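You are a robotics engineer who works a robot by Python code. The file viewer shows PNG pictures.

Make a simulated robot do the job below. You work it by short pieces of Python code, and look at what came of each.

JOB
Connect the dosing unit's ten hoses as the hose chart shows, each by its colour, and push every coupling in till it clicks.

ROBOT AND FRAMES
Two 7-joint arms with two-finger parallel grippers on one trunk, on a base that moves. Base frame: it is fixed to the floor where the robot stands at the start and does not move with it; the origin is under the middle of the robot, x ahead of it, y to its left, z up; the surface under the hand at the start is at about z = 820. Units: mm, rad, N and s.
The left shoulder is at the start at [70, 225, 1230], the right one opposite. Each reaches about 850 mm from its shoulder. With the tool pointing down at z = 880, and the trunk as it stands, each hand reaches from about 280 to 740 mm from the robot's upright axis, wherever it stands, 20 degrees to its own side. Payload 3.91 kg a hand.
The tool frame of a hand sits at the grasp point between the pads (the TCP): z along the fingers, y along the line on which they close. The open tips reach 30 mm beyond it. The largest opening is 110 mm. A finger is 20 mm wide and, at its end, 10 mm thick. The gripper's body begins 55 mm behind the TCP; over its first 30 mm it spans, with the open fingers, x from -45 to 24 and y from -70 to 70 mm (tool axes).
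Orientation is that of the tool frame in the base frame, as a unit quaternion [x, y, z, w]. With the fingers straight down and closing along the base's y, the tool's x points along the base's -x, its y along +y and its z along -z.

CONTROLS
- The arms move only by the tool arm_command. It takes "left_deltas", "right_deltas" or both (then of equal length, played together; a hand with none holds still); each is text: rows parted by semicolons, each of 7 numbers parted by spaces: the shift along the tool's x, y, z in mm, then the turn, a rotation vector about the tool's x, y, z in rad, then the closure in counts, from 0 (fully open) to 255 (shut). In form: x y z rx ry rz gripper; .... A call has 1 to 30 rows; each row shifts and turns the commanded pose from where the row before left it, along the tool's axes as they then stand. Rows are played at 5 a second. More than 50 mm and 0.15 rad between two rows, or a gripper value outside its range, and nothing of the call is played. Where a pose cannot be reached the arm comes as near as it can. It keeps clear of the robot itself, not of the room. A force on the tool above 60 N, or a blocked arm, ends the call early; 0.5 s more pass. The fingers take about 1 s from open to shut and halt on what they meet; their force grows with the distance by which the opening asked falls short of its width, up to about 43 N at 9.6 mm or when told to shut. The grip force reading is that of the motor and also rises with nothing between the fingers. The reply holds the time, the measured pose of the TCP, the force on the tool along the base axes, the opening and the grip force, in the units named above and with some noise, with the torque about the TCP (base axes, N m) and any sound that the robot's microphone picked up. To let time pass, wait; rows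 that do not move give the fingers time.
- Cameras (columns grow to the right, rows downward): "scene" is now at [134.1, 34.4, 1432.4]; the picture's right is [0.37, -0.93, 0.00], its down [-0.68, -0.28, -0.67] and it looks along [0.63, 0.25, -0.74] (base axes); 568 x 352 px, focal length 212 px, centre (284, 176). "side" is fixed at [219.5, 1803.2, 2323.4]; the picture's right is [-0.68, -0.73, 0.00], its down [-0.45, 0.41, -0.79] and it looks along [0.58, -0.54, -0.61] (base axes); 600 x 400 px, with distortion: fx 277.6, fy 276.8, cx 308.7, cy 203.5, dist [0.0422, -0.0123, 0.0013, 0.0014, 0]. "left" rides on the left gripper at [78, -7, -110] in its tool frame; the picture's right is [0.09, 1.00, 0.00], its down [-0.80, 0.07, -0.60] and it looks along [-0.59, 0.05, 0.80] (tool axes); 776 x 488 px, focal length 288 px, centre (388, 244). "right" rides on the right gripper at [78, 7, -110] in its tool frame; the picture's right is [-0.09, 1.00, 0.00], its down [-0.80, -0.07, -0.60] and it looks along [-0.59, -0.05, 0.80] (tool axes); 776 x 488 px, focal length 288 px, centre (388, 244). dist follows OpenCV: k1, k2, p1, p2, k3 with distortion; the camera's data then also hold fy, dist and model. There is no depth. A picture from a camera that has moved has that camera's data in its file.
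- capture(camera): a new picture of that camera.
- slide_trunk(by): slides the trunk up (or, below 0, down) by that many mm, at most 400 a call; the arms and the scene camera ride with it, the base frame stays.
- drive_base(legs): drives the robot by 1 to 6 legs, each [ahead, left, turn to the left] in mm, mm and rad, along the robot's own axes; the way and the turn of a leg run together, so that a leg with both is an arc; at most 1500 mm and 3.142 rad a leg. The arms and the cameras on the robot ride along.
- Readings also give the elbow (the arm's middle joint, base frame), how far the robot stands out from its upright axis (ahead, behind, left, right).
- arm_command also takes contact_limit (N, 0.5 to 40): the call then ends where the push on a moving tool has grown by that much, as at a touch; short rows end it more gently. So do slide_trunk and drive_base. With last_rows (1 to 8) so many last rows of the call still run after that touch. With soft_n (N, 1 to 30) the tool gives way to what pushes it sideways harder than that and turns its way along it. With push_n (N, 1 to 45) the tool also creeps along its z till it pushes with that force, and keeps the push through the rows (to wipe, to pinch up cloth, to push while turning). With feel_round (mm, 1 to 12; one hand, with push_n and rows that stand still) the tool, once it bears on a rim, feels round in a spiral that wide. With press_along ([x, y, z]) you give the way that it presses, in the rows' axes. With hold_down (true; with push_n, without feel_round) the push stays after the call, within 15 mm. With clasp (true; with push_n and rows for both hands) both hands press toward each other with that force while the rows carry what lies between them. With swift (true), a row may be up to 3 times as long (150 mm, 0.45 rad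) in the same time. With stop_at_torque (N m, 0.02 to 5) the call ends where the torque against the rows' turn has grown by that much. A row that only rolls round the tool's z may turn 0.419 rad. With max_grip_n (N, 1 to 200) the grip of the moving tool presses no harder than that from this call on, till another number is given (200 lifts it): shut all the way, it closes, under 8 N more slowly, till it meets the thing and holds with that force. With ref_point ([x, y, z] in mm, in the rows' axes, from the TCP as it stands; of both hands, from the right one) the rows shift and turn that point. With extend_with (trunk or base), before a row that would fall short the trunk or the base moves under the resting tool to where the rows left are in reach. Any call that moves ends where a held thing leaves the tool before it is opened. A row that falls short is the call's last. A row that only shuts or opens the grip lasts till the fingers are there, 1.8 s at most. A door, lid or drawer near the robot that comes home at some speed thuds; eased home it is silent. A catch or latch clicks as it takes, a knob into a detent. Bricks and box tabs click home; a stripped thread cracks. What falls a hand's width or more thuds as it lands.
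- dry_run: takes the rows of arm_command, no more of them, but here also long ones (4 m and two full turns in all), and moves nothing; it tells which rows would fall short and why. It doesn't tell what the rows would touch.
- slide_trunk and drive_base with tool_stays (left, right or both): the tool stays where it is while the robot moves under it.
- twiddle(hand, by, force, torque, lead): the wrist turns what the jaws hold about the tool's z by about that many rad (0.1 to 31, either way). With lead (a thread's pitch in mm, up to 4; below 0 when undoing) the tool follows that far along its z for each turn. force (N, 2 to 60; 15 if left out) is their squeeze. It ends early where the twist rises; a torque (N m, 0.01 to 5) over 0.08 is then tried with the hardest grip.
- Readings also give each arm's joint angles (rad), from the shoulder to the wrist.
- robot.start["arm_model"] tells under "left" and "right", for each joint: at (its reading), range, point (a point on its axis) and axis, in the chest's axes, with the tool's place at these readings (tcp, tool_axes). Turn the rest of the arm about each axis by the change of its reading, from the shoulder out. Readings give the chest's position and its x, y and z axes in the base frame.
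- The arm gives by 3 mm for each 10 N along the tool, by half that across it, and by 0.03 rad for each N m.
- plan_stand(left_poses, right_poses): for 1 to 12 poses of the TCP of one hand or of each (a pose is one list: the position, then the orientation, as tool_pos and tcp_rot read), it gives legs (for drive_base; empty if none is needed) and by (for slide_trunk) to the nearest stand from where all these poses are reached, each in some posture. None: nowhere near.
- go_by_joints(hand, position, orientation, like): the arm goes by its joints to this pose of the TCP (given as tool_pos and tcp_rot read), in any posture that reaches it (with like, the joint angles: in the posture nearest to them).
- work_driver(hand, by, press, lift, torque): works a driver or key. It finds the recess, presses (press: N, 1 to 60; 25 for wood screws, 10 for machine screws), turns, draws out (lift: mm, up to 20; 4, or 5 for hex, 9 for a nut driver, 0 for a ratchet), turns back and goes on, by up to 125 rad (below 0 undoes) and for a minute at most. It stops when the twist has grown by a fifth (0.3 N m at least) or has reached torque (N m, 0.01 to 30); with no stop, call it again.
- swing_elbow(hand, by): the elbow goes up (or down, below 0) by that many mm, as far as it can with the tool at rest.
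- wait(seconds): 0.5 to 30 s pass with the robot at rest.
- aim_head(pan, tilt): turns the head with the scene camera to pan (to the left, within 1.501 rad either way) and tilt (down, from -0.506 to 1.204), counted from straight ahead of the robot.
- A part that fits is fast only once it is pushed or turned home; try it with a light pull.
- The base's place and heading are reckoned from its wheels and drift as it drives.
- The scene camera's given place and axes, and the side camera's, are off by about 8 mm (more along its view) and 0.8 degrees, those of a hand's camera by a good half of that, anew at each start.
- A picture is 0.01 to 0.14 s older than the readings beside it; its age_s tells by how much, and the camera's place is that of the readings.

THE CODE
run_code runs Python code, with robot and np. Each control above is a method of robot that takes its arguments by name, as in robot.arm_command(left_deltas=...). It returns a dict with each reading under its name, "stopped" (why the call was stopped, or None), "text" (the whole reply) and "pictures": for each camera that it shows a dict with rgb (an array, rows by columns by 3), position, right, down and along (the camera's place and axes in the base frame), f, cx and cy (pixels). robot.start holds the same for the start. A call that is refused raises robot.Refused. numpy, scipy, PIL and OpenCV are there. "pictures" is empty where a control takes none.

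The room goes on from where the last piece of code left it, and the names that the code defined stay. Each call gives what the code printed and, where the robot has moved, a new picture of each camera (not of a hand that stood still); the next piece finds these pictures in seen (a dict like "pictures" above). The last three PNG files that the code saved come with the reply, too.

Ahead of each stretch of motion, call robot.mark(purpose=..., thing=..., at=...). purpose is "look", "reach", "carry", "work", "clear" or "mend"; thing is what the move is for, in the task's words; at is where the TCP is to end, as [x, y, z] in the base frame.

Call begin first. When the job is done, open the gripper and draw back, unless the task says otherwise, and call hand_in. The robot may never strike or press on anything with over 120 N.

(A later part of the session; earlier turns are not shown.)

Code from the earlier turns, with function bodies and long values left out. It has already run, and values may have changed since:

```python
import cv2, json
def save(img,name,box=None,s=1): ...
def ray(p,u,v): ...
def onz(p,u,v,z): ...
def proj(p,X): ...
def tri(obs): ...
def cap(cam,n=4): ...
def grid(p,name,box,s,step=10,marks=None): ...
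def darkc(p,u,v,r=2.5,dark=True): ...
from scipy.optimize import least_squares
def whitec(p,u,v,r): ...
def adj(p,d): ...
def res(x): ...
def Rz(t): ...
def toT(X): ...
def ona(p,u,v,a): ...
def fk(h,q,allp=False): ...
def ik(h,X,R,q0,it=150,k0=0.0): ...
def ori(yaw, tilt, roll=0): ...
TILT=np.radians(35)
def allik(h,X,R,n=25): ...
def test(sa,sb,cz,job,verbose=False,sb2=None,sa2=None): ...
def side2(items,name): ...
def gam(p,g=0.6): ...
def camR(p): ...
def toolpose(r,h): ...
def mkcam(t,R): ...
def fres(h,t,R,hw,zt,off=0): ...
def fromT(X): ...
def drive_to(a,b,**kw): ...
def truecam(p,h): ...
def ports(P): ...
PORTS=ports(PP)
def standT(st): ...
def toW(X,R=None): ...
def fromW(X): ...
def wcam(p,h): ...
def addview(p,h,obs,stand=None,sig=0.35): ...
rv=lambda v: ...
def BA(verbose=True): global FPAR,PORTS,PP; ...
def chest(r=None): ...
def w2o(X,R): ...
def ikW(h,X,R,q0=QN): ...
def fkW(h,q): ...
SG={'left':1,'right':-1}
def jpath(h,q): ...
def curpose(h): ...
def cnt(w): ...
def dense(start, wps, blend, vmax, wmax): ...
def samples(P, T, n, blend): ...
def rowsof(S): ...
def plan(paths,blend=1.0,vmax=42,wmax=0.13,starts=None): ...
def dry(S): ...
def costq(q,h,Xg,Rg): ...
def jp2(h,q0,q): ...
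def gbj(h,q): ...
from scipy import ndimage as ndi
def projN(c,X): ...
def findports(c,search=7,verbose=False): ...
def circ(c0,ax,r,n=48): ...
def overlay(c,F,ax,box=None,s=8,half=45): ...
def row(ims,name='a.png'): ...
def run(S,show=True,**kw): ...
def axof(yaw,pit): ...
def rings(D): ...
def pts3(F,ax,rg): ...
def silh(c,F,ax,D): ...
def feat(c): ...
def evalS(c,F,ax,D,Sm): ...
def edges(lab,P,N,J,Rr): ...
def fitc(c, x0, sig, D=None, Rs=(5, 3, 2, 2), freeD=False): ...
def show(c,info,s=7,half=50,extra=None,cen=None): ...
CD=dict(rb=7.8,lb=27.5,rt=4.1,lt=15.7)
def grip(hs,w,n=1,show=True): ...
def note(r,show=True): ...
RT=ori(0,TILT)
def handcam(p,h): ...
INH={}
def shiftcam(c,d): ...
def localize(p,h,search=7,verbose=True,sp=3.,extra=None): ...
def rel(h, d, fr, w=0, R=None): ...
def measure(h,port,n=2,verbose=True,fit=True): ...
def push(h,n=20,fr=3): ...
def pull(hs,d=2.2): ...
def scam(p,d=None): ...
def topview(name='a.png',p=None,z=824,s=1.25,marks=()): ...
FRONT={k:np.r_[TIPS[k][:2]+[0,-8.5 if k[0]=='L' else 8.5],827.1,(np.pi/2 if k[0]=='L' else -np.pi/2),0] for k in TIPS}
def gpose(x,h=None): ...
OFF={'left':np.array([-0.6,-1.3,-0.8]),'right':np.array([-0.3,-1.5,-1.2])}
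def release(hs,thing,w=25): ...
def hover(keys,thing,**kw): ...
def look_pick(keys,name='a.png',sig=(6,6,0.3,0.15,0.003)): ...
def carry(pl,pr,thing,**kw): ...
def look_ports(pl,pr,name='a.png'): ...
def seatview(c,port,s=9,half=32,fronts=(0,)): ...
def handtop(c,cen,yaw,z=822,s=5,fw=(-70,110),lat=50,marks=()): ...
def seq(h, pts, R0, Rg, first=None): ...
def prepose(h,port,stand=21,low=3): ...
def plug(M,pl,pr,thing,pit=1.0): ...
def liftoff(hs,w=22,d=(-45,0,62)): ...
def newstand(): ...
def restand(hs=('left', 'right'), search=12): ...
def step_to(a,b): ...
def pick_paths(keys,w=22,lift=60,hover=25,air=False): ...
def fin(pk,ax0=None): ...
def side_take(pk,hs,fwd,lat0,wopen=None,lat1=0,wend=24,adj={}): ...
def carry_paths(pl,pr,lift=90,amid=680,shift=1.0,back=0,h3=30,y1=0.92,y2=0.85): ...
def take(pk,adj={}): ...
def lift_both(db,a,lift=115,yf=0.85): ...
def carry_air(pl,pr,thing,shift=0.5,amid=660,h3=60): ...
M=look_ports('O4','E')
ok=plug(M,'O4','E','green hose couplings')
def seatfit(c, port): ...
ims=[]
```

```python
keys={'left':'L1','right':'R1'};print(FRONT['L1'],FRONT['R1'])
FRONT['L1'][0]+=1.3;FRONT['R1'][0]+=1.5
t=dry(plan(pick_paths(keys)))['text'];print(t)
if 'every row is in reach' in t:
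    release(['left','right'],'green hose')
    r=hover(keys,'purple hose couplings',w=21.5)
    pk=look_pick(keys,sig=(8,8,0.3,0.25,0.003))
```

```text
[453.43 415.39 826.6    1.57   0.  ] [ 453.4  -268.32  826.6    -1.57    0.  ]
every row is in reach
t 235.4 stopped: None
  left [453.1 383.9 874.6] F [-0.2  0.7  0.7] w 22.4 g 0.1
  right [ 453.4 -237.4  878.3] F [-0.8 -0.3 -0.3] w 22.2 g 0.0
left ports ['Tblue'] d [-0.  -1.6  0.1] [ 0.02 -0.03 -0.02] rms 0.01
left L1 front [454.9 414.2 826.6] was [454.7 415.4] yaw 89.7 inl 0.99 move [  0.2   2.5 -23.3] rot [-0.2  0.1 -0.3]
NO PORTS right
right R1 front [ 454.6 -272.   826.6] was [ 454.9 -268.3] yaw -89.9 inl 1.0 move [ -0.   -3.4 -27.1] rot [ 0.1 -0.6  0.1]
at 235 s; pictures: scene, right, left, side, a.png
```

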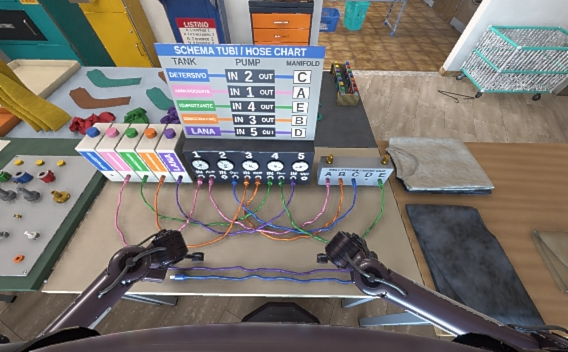

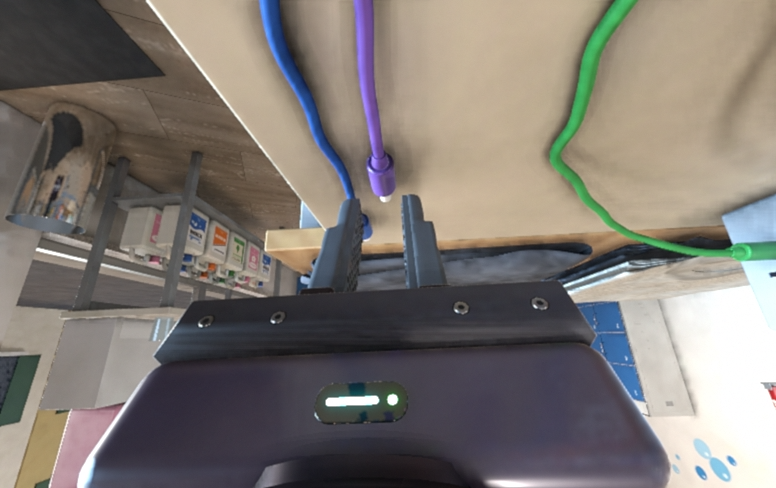

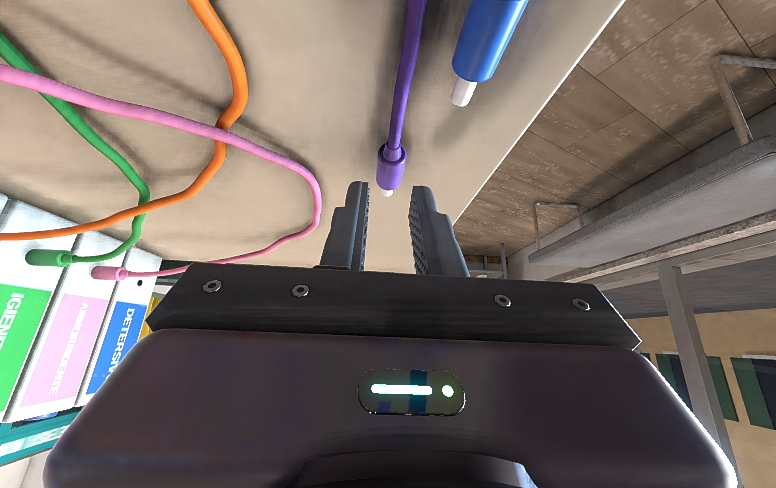

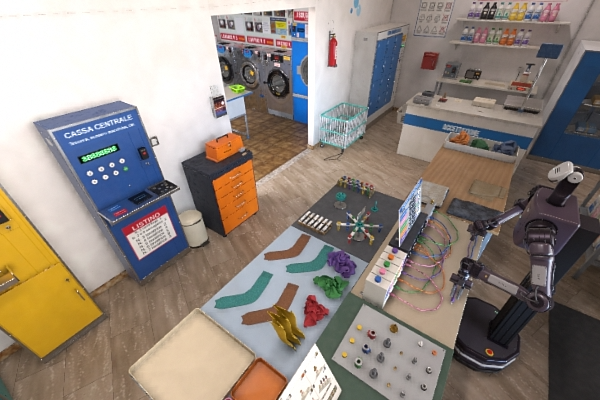

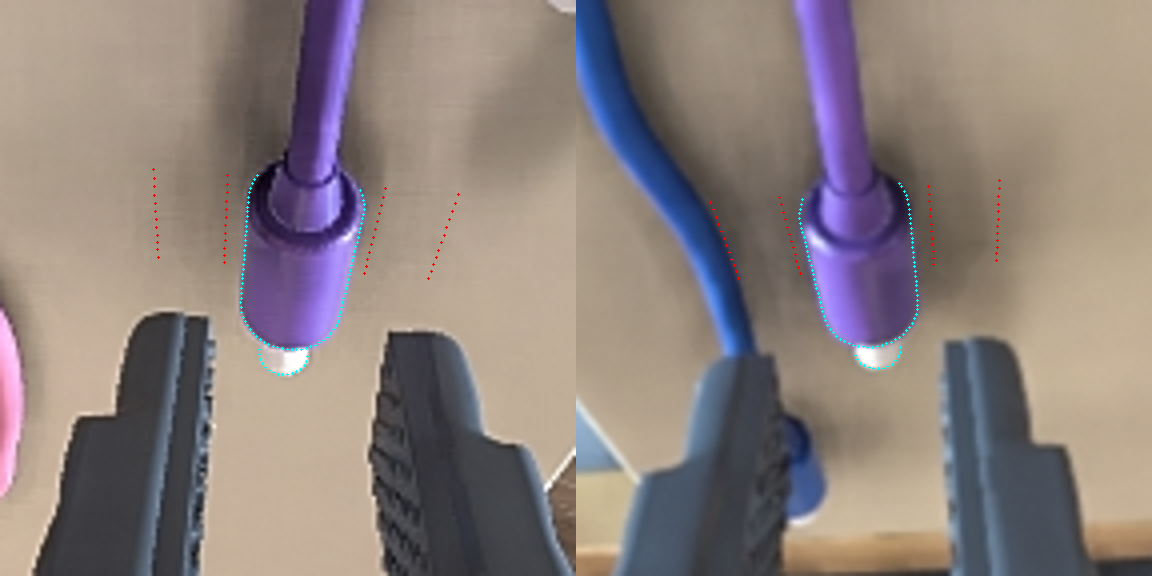

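```python
ok=take(pk,{'right':[1.7,0.5,0.4]})
if ok:
    M=carry('O5','D','purple hose to pump 5 OUT and manifold D',lift=115,shift=0.45,h3=65,amid=665,y1=0.88,y2=0.8)
    topview('b.png',z=827)
```

```text
t 237.9 stopped: None
  > left_mean force: [0.29, 0.12, 0.17]
  > right_mean force: [0.08, -0.17, 0.21]
  left [452.7 385.8 852.7] F [-0.2  0.3  0.4] w 14.4 g 43.2
  right [ 455.4 -239.7  851.3] F [-0.8 -1.   0. ] w 14.0 g 43.5
NO PORTS left
left tcp [452.5 384.2 851.1] expected [ 30.1  -2.5 -24.3] 0.3 fit [ 31.   -0.  -24.1] [-0.1  0.2] 0.75
NO PORTS right
right tcp [ 457.5 -242.3  850.7] expected [ 29.6  -2.8 -24.2] -0.2 fit [ 29.9   0.  -24.2] [ 0.6 -0.9] 0.66
t 243.2 stopped: None
  left [708.7 -66.5 882.9] F [ 0.5 -1.  -0.9] w 14.4 g 43.3
  right [ 707.6 -303.   884. ] F [-0.3  0.9  0.5] w 13.7 g 43.0
left ports ['D'] d [-1.4 -2.  -0.8] [-0.    0.   -0.01] rms 0.0
  left O5 inhand [ 31.7   0.2 -24.4] [0.3 0.4] inl 0.76 tip-port [-21.1  -1.3  -5.9] axis [1.   0.01 0.01]
right ports ['O5', 'D'] d [ 0.3 -1.6 -0.6] [ 0.01 -0.   -0.01] rms 0.0
  right D inhand [ 30.2   0.1 -24.6] [-0.1 -2.1] inl 0.6 tip-port [-24.6   0.6  -3.5] axis [ 1.   -0.   -0.03]
at 243 s; pictures: scene, right, left, side, c.png, a.png, b.png
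```

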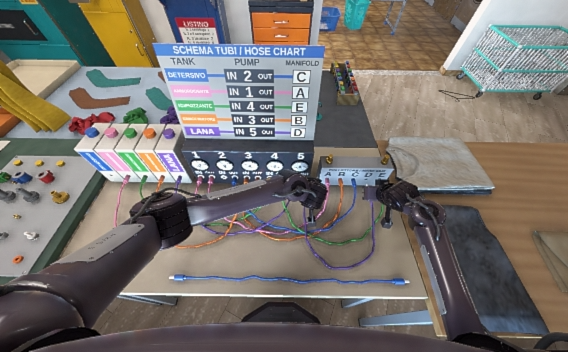

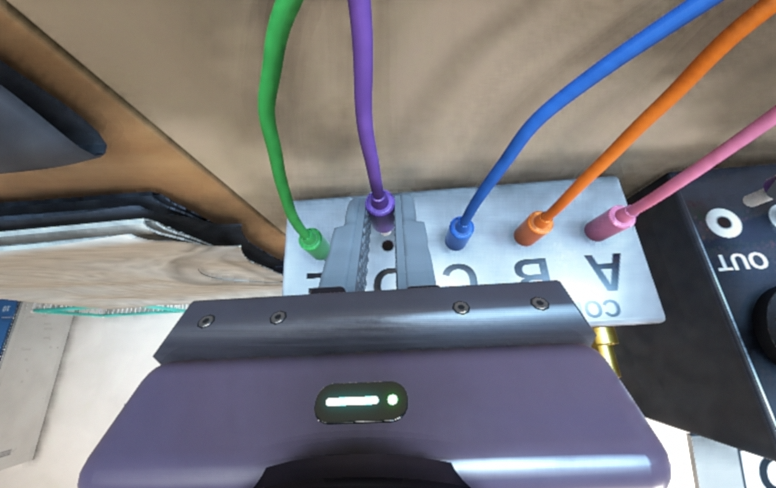

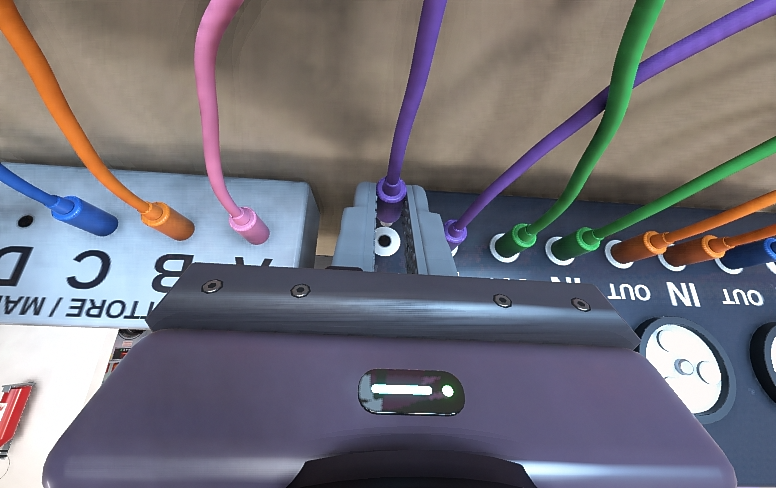

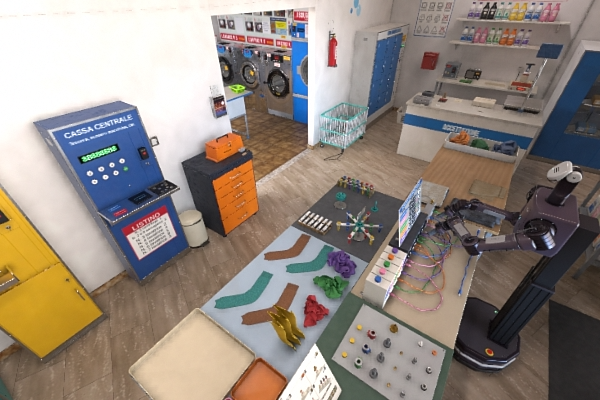

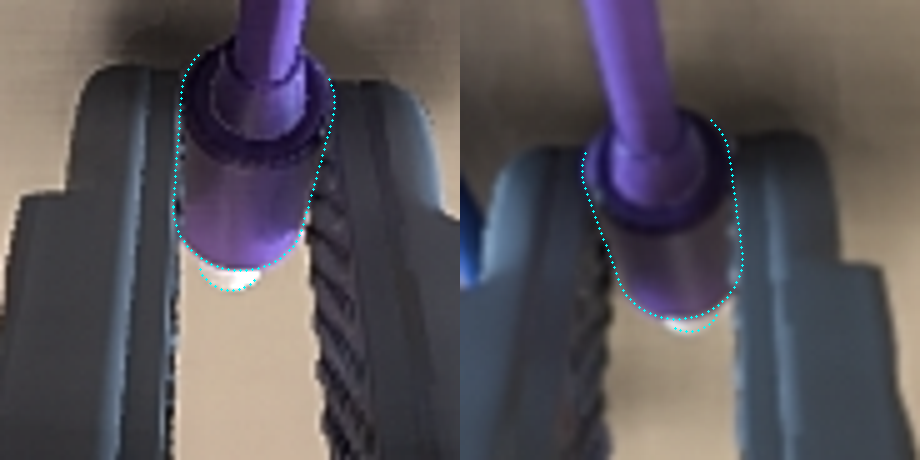

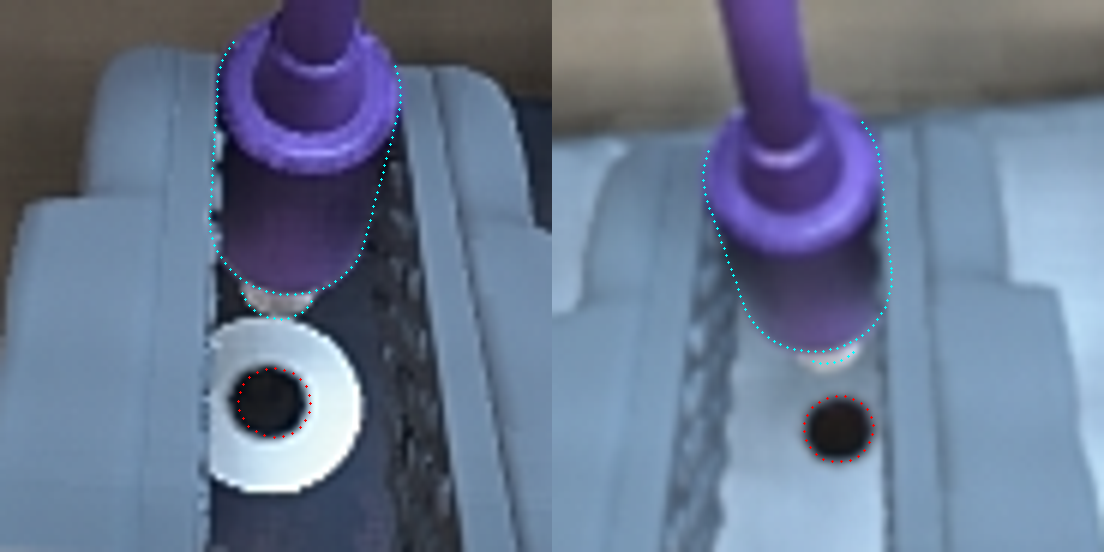

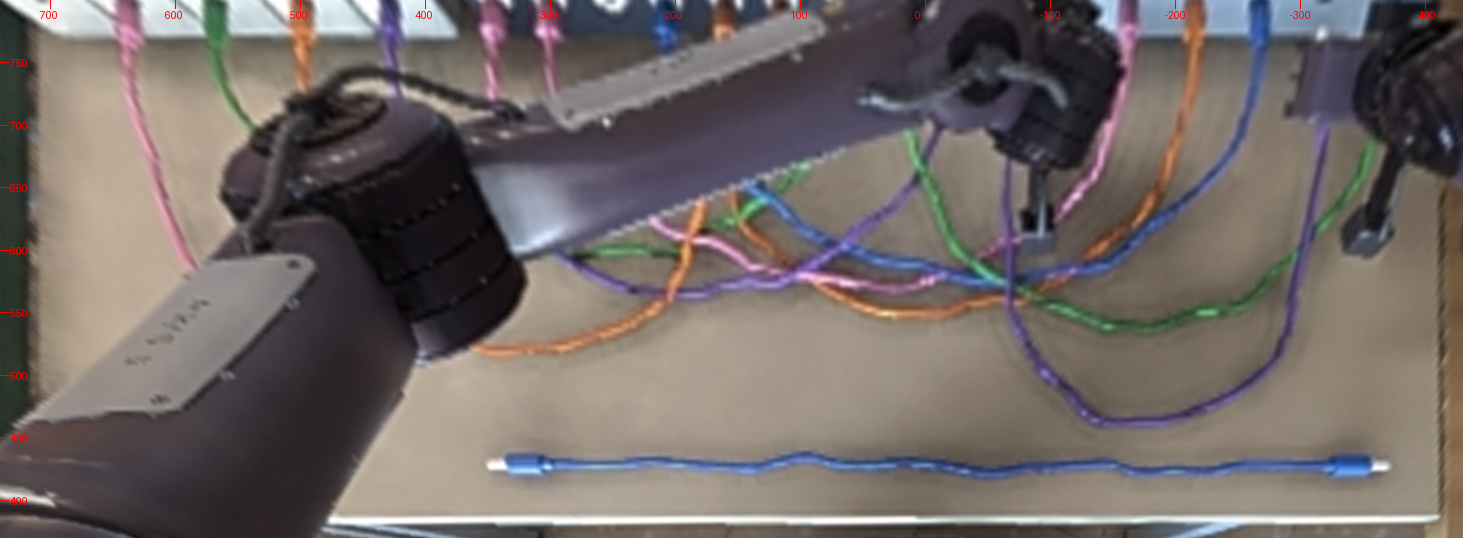

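```python
def hole(c,k,search=5):
    g=c['rgb'].astype(np.float32).max(2);X=PORTS[k]
    t=np.arange(-16,16.01,0.25);bb,zz=np.meshgrid(t,t);uv=projN(c,X+np.stack([0*bb,bb,zz],-1)).astype(np.float32)
    im=cv2.remap(g,uv[...,0],uv[...,1],cv2.INTER_LINEAR)
    rr=np.hypot(bb,zz);K=(rr<3.8)*-1./(rr<3.8).sum()+((rr>5)&(rr<7))*1./((rr>5)&(rr<7)).sum()
    sc=cv2.filter2D(im,-1,K.astype(np.float32));sc[rr>search]=-1e3;j=np.unravel_index(sc.argmax(),sc.shape);b0,z0=bb[j],zz[j]
    r2=np.hypot(bb-b0,zz-z0);hi=np.median(im[(r2>5.3)&(r2<7)]);lo=np.median(im[r2<2]);E=[]
    for th in np.linspace(0,2*np.pi,36,endpoint=False):
        r=np.arange(0,7,0.1);pr=ndi.map_coordinates(im,[(z0+r*np.sin(th)+16)*4,(b0+r*np.cos(th)+16)*4],order=1)
        if pr[-8:].mean()<lo+0.8*(hi-lo): continue
        i=np.argmax(pr>(hi+lo)/2);E.append([b0+r[i]*np.cos(th),z0+r[i]*np.sin(th)])
    E=np.array(E)
    s=least_squares(lambda x:np.hypot(E[:,0]-x[0],E[:,1]-x[1])-4.35,[b0,z0],loss='cauchy',f_scale=0.2)
    return tuple(proj(c,X+[0,*s.x]))
OFF0={h:v.copy() for h,v in OFF.items()}
def measure2(h,port):
    p=cap(h,3);c,ob,d=localize(p,h,verbose=False);c,ob,d=localize(p,h,extra={port:hole(c,port)});hc=handcam(p,h)
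    x,info=fitc(hc,INH[h],[0.7,1,1.5,0.02,0.03]);Xt,Rt=c['tool'];Rh=Rt@RT.T;ax=Rh@axof(*x[3:]);tip=Xt+Rh@x[:3]+CD['lt']*ax
    print(' ',h,port,'inhand',x[:3].round(1),np.degrees(x[3:]).round(1),'tip-port',(tip-PORTS[port]).round(1));OFF[h]=0.5*(d[:3]+OFF[h])
    return tip-PORTS[port],show(hc,info,6,46,projN(c,circ(PORTS[port],np.array([1.,0,0]),4.3,24)),cen=(386,220)),d,x,ax
def plug(M,pl,pr,thing,pit=1.0):
    P={h:p for h,p in [('left',pl),('right',pr)] if p}
    h0=next(iter(P))
    robot.mark(purpose='work',thing=thing,at=fromW(PORTS[P[h0]]-INH[h0][:3]).tolist())
    S={}
    for h in P:
        e,_,_,x,ax=M[h];R=curpose(h)[1];Rh=R@RT.T;t=Rh@(x[:3]+CD['lt']*axof(*x[3:]))
        ax=Rh@axof(0.3*x[3],0.5*x[4]);w=np.cross(ax,axof(0,np.radians(pit)));w*=min(1,0.06/np.linalg.norm(w));dR=rv(w)
        d=np.array([-4.,0,0.2])-e+t-dR@t
        S[h]=[(d*f,rv(w*f)@R,0) for f in (0,.35,.8,1)];INH[h]=x
    r=run(S,False)
    if r['stopped'] or max(np.linalg.norm(r[h+'_contact_force']) for h in P)>4: note(r);return False
    for h,p in P.items():
        r=note(robot.arm_command(**{h+'_deltas':'; '.join(['0 0 0 0 0 0 255']*2)},push_n=20,feel_round=4,press_along=((RT.T@axof(0,-np.radians(pit)))).round(4).tolist()),False)
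        print('   ',r['time_s'],[l for l in r['text'].split('\n') if 'heard' in l or 'first touch' in l],r['stopped'][:75] if r['stopped'] else None)
        if 'snap' not in r['text'] and 'click' not in r['text']: print('NO SNAP',h);note(r);measure(h,p);return False
    robot.mark(purpose='work',thing='light pull on the '+thing,at=fromW(curpose(h0)[0]).tolist())
    kw={h+'_deltas':'; '.join(rel(h,[-6,0,0],[.5,.5,0,0])) for h in P}
    r=note(robot.arm_command(**kw),False);good=True
    for h,p in P.items():
        f=toT(r[h+'_mean force'])[0];dep=measure(h,p,verbose=False,fit=False)[0][0];print('PULL',h,round(f,1),round(toT(r[h+'_contact_force'])[0],1),'depth',round(dep,1));good&=bool(f>2.5 and dep>10)
    return good
M={'left':measure2('left','O5'),'right':measure2('right','D')};row([m[1] for m in M.values()],'b.png')
ok=plug(M,'O5','D','purple hose couplings');print(ok)
```

```text
left ports ['D', 'O5'] d [-2.  -1.4 -0.7] [-0.02  0.   -0.01] rms 0.01
  left O5 inhand [ 31.7   0.2 -24.4] [0.3 0.4] tip-port [-21.6  -0.6  -5.8]
right ports ['O5', 'D'] d [ 0.2 -1.6 -0.6] [ 0.01 -0.   -0.01] rms 0.0
  right D inhand [ 30.3  -0.  -24.6] [-0.2 -1.9] tip-port [-24.5   0.4  -3.5]
    248.2 ['the left tool went since the first touch: [10.9, 2.6, 1.7]', 'heard: snap'] stopped in row 2 (left hand): it sank and bears again, or is held from two 
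    252.2 ['the right tool went since the first touch: [11.0, 2.7, 1.9]', 'heard: snap'] stopped in row 2 (right hand): it sank and bears again, or is held from two
NO PORTS left
  left O5 inhand [ 31.7   0.2 -24.4] [0.3 0.4] inl 0 tip-port [13.2  0.2  1.1] axis [ 1.   -0.   -0.01]
PULL left 5.2 5.0 depth 13.2
NO PORTS right
  right D inhand [ 30.3  -0.  -24.6] [-0.2 -1.9] inl 0 tip-port [13.9  0.4 -0.3] axis [ 1.   -0.   -0.04]
PULL right 5.7 6.8 depth 13.9
True
at 253 s; pictures: scene, right, left, side, b.png
```

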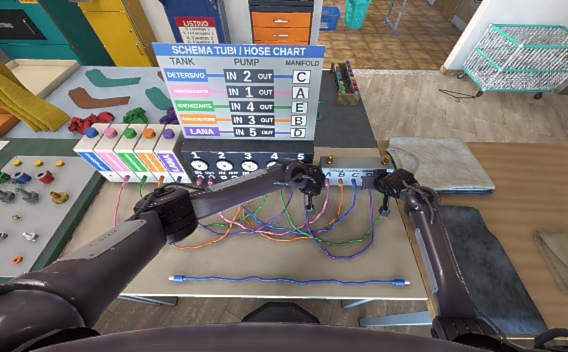

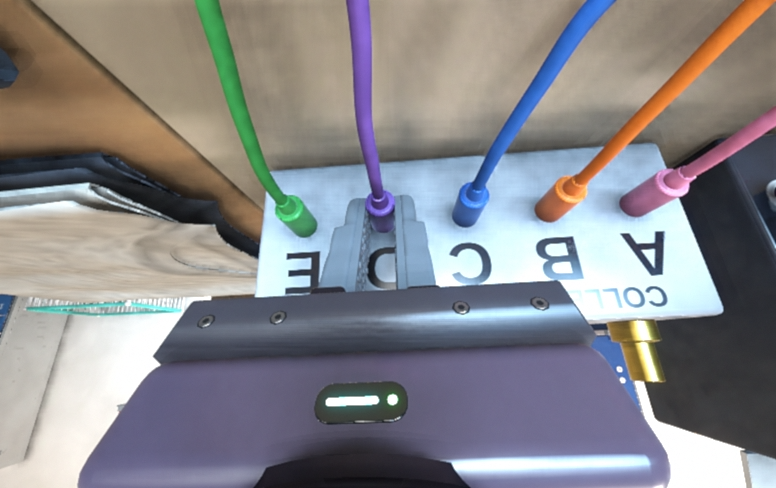

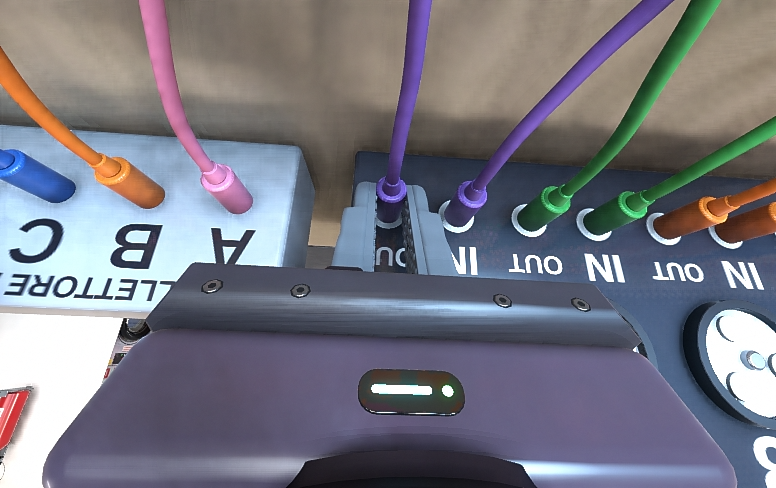

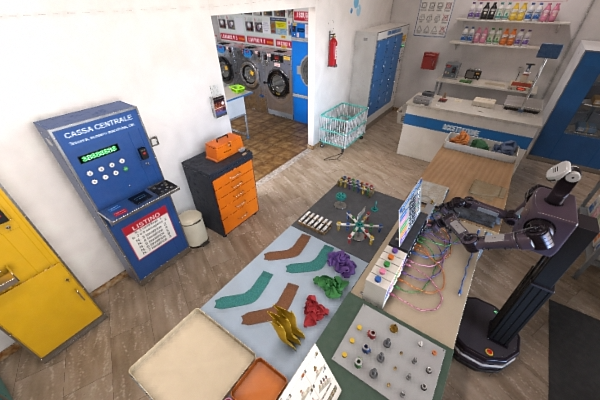

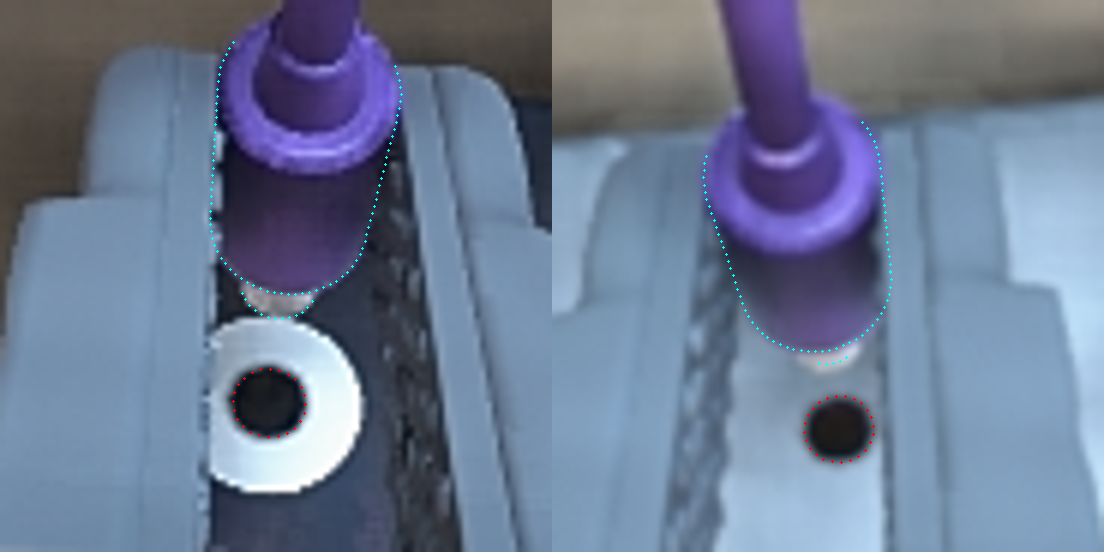

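```python
OFF={h:v.copy() for h,v in OFF0.items()}
keys={'left':'L0','right':'R0'};print(FRONT['L0'],FRONT['R0'])
FRONT['L0'][:2]+=[1.3,0];FRONT['R0'][:2]+=[1.5,-2]
t=dry(plan(pick_paths(keys)))['text'];print(t)
if 'every row is in reach' in t:
    release(['left','right'],'purple hose')
    r=hover(keys,'blue hose couplings',w=25)
    pk=look_pick(keys,sig=(8,8,0.3,0.25,0.003))
```

```text
[429.24 331.69 826.6    1.57   0.  ] [ 427.43 -351.8   826.6    -1.57    0.  ]
every row is in reach
t 259.2 stopped: None
  left [428.1 299.5 877.5] F [ 0.1 -0.8 -0.7] w 25.4 g 0.1
  right [ 428.7 -322.8  877.6] F [-0.8 -0.7 -0.6] w 24.9 g 0.0
left ports ['Tblue'] d [ 0.1 -1.6  0.7] [ 0.04 -0.04 -0.03] rms 0.02
left L0 front [429.6 330.1 826.5] was [430.5 331.7] yaw 89.8 inl 0.97 move [  0.1   2.1 -25.9] rot [-0.4 -0.5 -0.1]
NO PORTS right
right R0 front [ 428.9 -355.   826.7] was [ 428.9 -353.8] yaw -89.8 inl 1.0 move [ -0.   -0.3 -25.7] rot [ 0.1 -0.2  0.1]
at 259 s; pictures: scene, right, left, side, a.png
```

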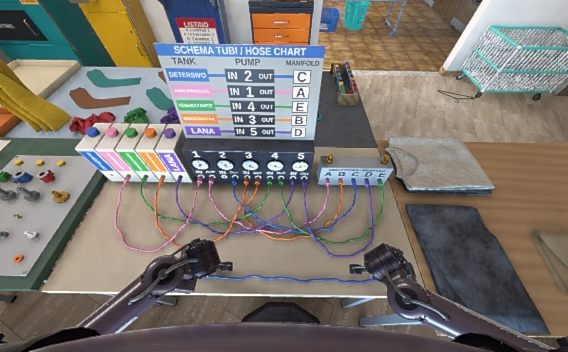

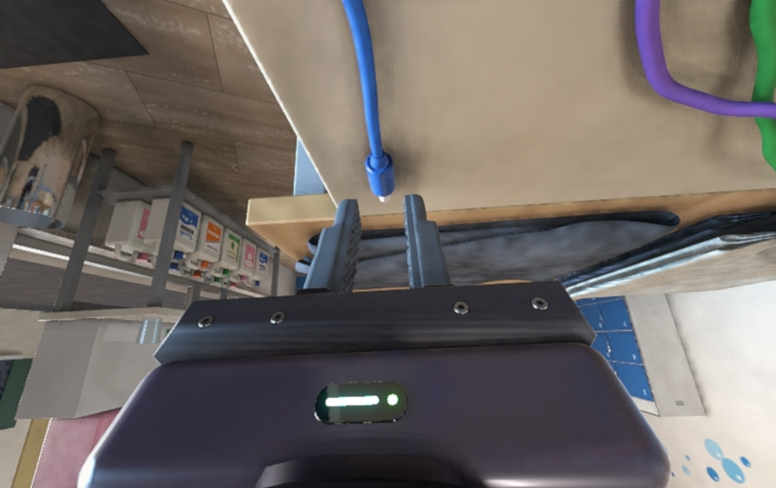

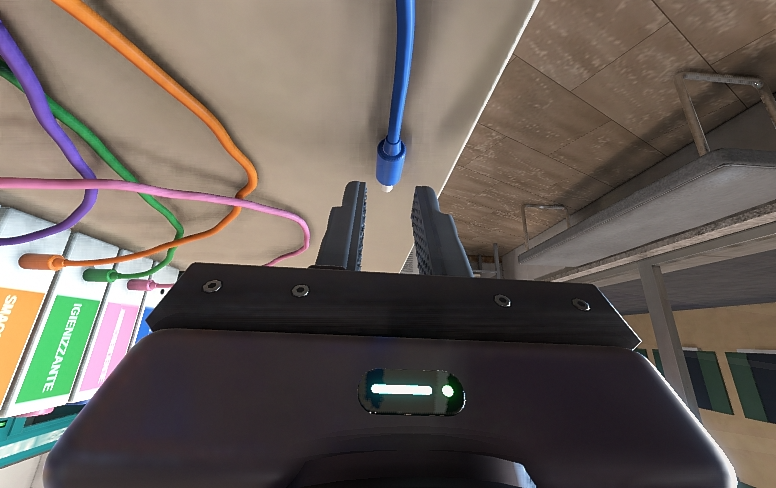

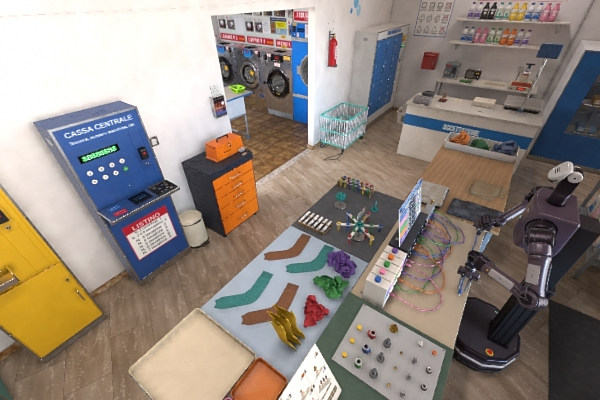

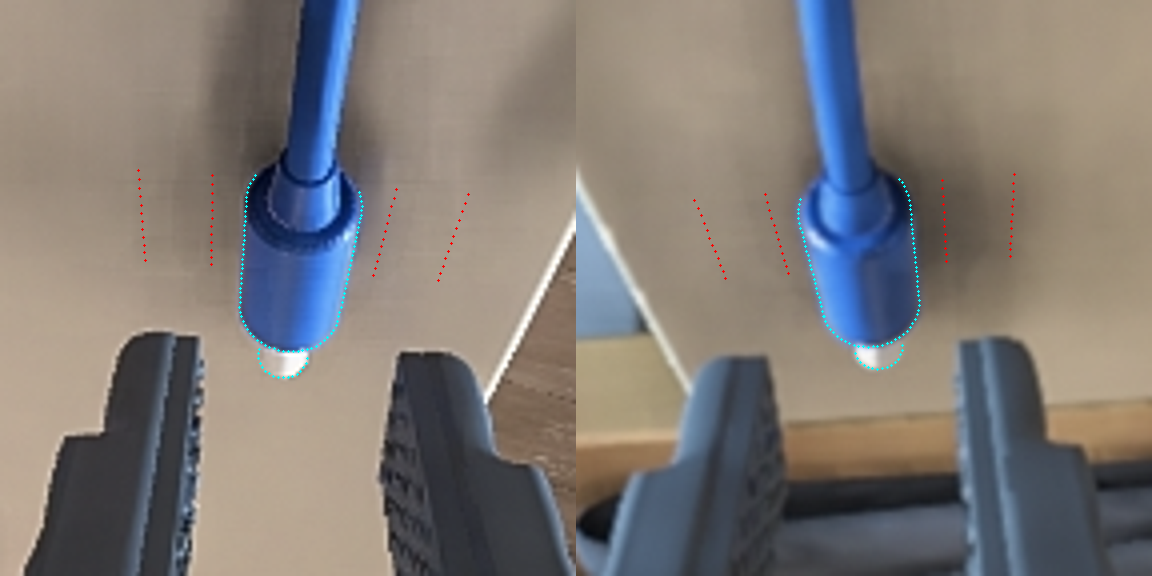

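```python
ok=take(pk)
if ok:
    robot.mark(purpose='carry',thing='blue hose to tank DETERSIVO and pump 2 IN',at=fromW(prepose('left','Tblue')).tolist())
    lift_both(45,580,lift=120,yf=0.8)
    r=step_to(168,310)
    restand()
```

```text
t 261.5 stopped: None
  > left_mean force: [0.18, 0.02, 0.02]
  > right_mean force: [0.1, 0.15, 0.11]
  left [427.3 302.4 852.6] F [-0.7 -0.1 -0.2] w 14.1 g 43.3
  right [ 429.  -322.7  850.7] F [-0.5  0.6 -0.1] w 14.1 g 42.5
NO PORTS left
left tcp [428.7 300.7 850.2] expected [ 29.5  -1.  -23.6] 0.1 fit [ 30.3   0.1 -24.2] [-0.3 -0.2] 0.91
NO PORTS right
right tcp [ 428.7 -324.4  847.5] expected [ 30.6   0.3 -20.9] -0.1 fit [ 31.1  -0.5 -23.6] [-0.4 -1.1] 0.64
t 263.6 stopped: None
  left [579.6 336.9 972.8] F [ 0.6  0.5 -0.4] w 14.1 g 42.7
  right [ 575.  -265.5  969.5] F [-0.5 -0.2 -0.1] w 14.1 g 43.1
t 266.3 stopped: None
  left [578.6 631.1 974.6] F [ 0.8 -0.3 -0.6] w 14.1 g 43.8
  right [577.8  28.2 969.8] F [-0.2 -0.1 -0.9] w 14.1 g 43.0
base at [168. 312.   0.] 0.233
left ports ['Tblue'] d [-0.1 -2.2 -1. ] [-0. -0. -0.] rms 0.0
NO PORTS right
stand shift [ 0.   -1.13] -0.02015911156832922 cost 0.0
at 266 s; pictures: scene, right, left, side, c.png
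```

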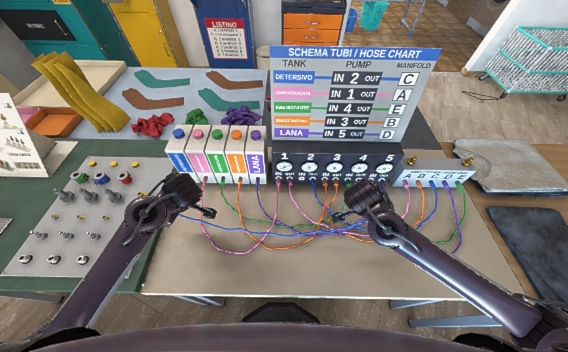

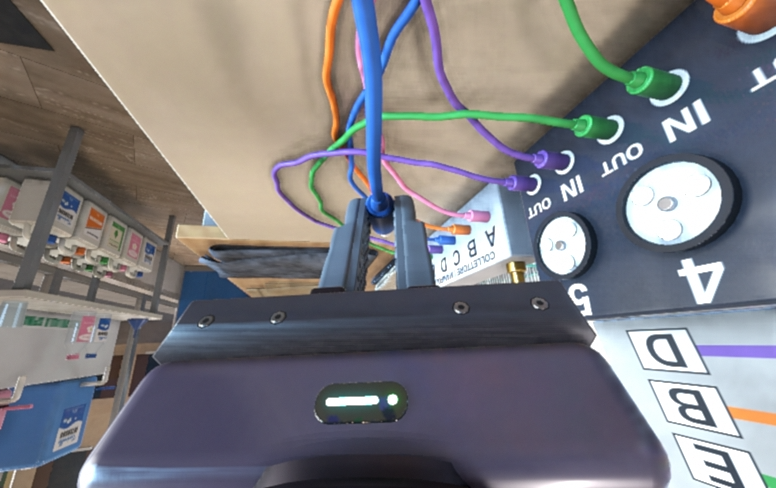

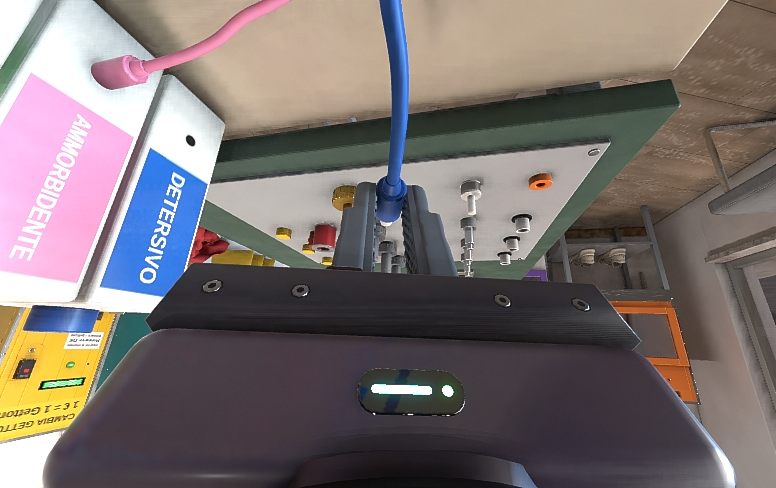

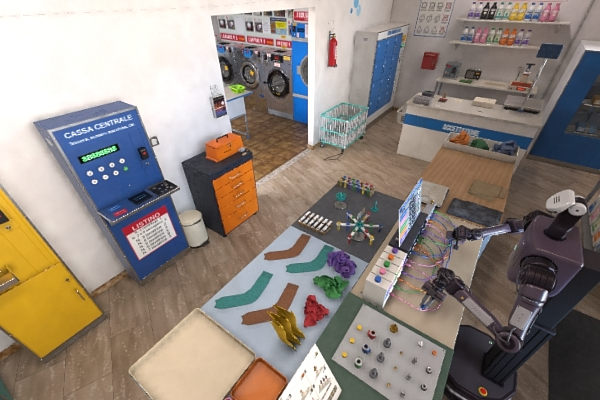

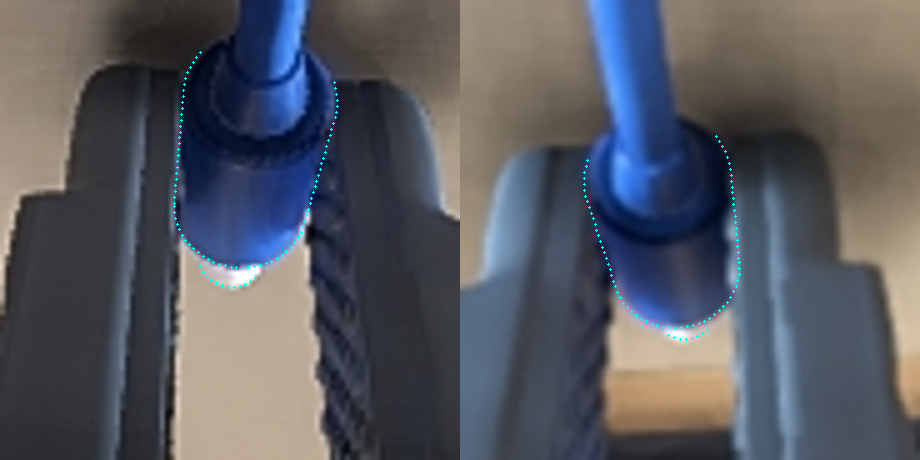

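```python
M=carry_air('Tblue','I2','blue hose to tank DETERSIVO and pump 2 IN',shift=0.3,h3=55)
M={'left':measure2('left','Tblue'),'right':measure2('right','I2')};row([m[1] for m in M.values()],'a.png')
```

```text
t 270.1 stopped: None
  left [707.2 673.3 882.2] F [ 0.4 -0.3 -0.2] w 14.1 g 43.3
  right [708.1 242.5 883.7] F [ 0.4  0.1 -0.2] w 14.2 g 43.1
NO PORTS left
  left Tblue inhand [ 31.1   0.2 -24.6] [ 0.4 -0.3] inl 0.77 tip-port [-22.   -2.3  -4.5] axis [ 1.    0.01 -0.01]
right ports ['I2'] d [ 0.   2.9 -0.8] [ 0.   -0.    0.01] rms 0.01
  right I2 inhand [ 31.7  -0.6 -23.9] [-1.5 -1. ] inl 0.6 tip-port [-23.7   2.3  -2. ] axis [ 1.   -0.03 -0.02]
NO PORTS left
left ports ['Tblue'] d [-0.6  4.9 -0.6] [ 0.   -0.    0.01] rms 0.01
  left Tblue inhand [ 31.    0.2 -24.5] [ 0.4 -0.3] tip-port [-22.1   3.9  -4.3]
right ports ['I2'] d [-0.1  2.9 -1. ] [ 0.   -0.    0.01] rms 0.01
  right I2 inhand [ 31.6  -0.5 -23.8] [-1.3 -1. ] tip-port [-23.8   2.4  -2.2]
at 270 s; pictures: scene, right, left, side, a.png
```

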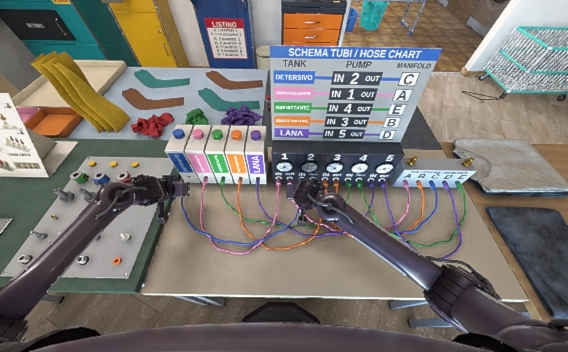

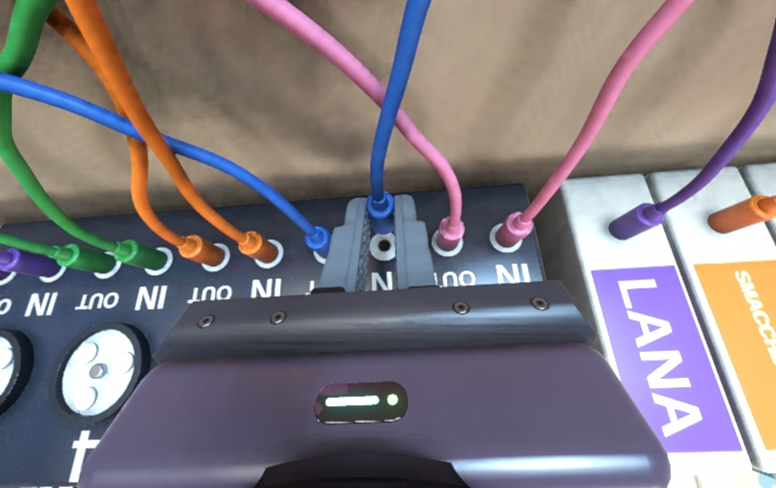

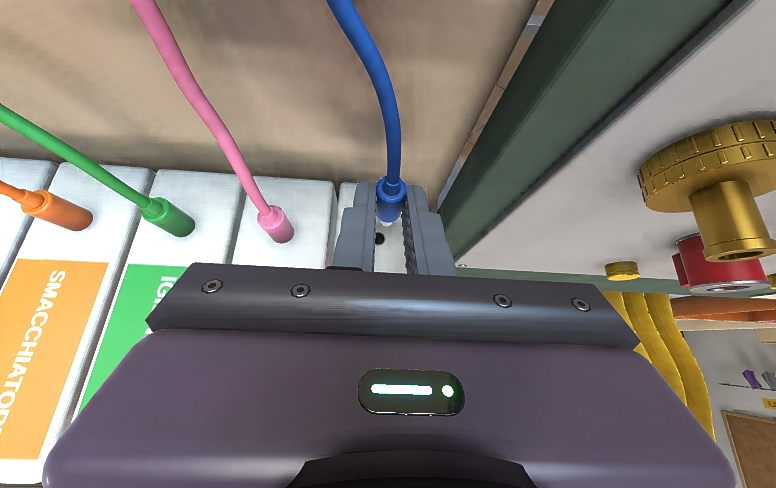

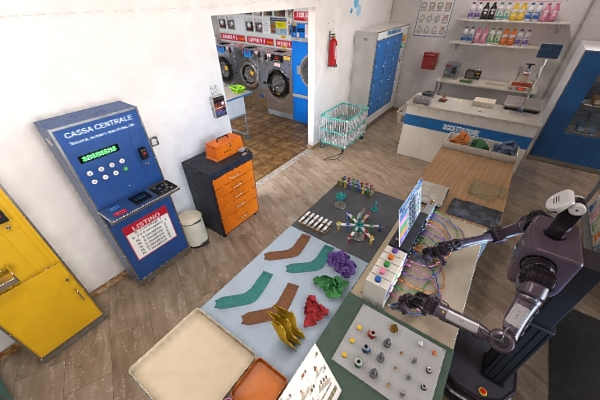

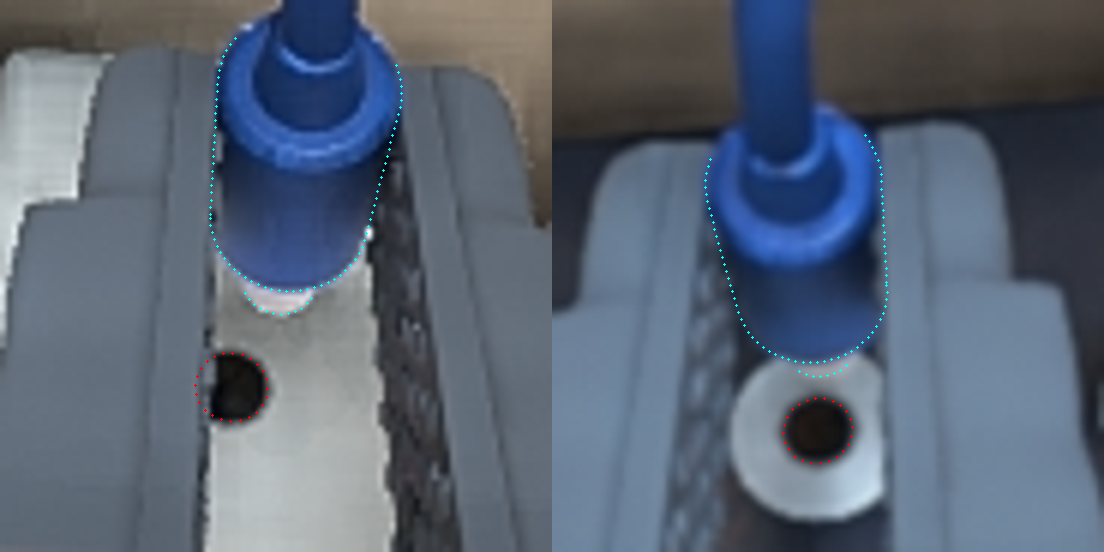

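```python
def measure3(h,port,nb):
    p=cap(h,3);c,ob,d=localize(p,h,verbose=False);ex={port:hole(c,port)};c,ob,d=localize(p,h,extra=ex,verbose=False)
    D=dict(CD);D['lt']=1.2;D['rt']=2.
    for it in range(2):
        for k in nb:
            x,info=fitc(c,[*PORTS[k],0,0],[0.5,3,3,0.015,0.015],D=D,Rs=(6,4,3,2,2))
            if it: print('   ',k,(x[:3]-PORTS[k]).round(1),round(info['inl'],2))
            if info['inl']>0.75: ex[k]=tuple(proj(c,x[:3]))
        c,ob,d=localize(p,h,extra=ex,sp=6.,verbose=bool(it))
    hc=handcam(p,h);x,info=fitc(hc,INH[h],[0.7,1,1.5,0.02,0.03]);Xt,Rt=c['tool'];Rh=Rt@RT.T;ax=Rh@axof(*x[3:]);tip=Xt+Rh@x[:3]+CD['lt']*ax
    print(' ',h,port,'tip-port',(tip-PORTS[port]).round(1));OFF[h]=d[:3].copy()
    return tip-PORTS[port],show(hc,info,6,46,projN(c,circ(PORTS[port],np.array([1.,0,0]),4.3,24)),cen=(386,220)),d,x,ax
M={'left':measure3('left','Tblue',['Tpink','Tgreen','Torange']),'right':measure3('right','I2',['I1','O1','I3','O3','Tpurple'])};row([m[1] for m in M.values()],'a.png')
```

```text
NO PORTS left
    Tpink [-0.2 -0.1  0.2] 1.0
    Tgreen [-0.2 -0.1  0. ] 1.0
    Torange [-0.   0.1 -0.1] 1.0
left ports ['Tblue', 'Tpink', 'Tgreen', 'Torange'] d [ 0.9  5.3 -1.3] [-0.1   0.   -0.16] rms 0.21
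  left Tblue tip-port [-20.4   4.1  -5. ]
    I1 [-0.2  0.1  0. ] 0.9
    O1 [-0.2  0.  -0.2] 0.97
    I3 [ 0.  -0.3  0.1] 0.89
    O3 [ 0.   0.1 -0.1] 0.87
    Tpurple [ 0.6  0.5 -0.2] 1.0
right ports ['I2', 'I1', 'O1', 'I3', 'O3', 'Tpurple'] d [ 2.4  2.7 -1.8] [-0.08 -0.   -0.03] rms 0.18
  right I2 tip-port [-21.4   2.1  -3. ]
at 270 s; pictures: a.png
```

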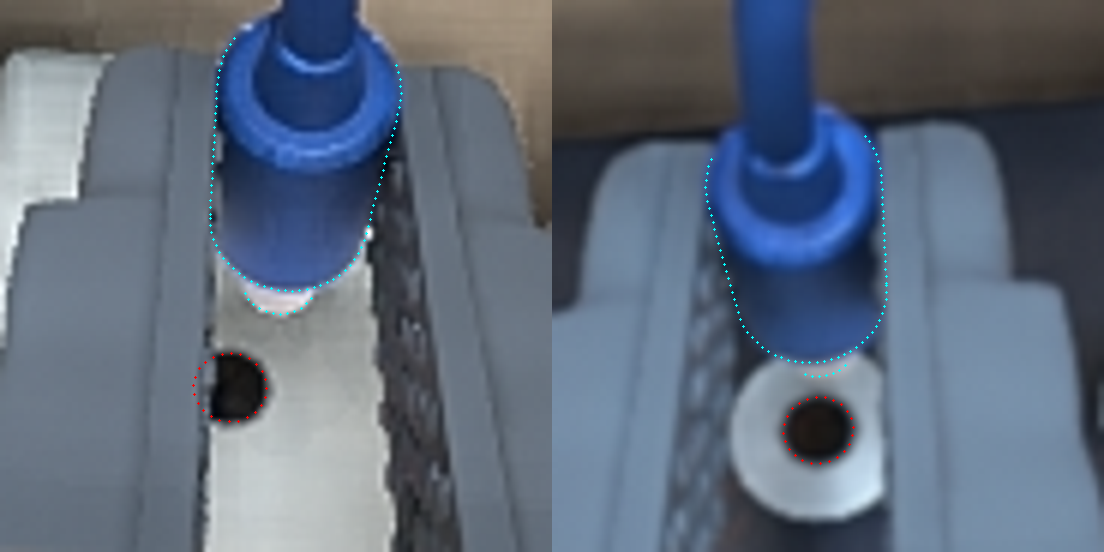

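```python
ok=plug(M,'Tblue','I2','blue hose couplings');print(ok)
```

```text
276.4 ['the left tool went since the first touch: [7.3, 2.1, 2.1]', 'heard: snap'] stopped in row 2 (left hand): it sank and bears again, or is held from two 
    280.5 ['the right tool went since the first touch: [15.2, 4.0, 3.0]', 'heard: snap'] stopped in row 2 (right hand): it sank and bears again, or is held from two
NO PORTS left
  left Tblue inhand [ 31.2   0.2 -24.6] [ 0.4 -0.3] inl 0 tip-port [13.3  2.2 -0. ] axis [ 1.   -0.   -0.02]
PULL left 4.1 6.1 depth 13.3
NO PORTS right
  right I2 inhand [ 31.7  -0.6 -23.8] [-1.5 -1. ] inl 0 tip-port [13.8  1.8  0.1] axis [ 1.   -0.02 -0.03]
PULL right 5.8 6.2 depth 13.8
True
at 281 s; pictures: scene, right, left, side
```

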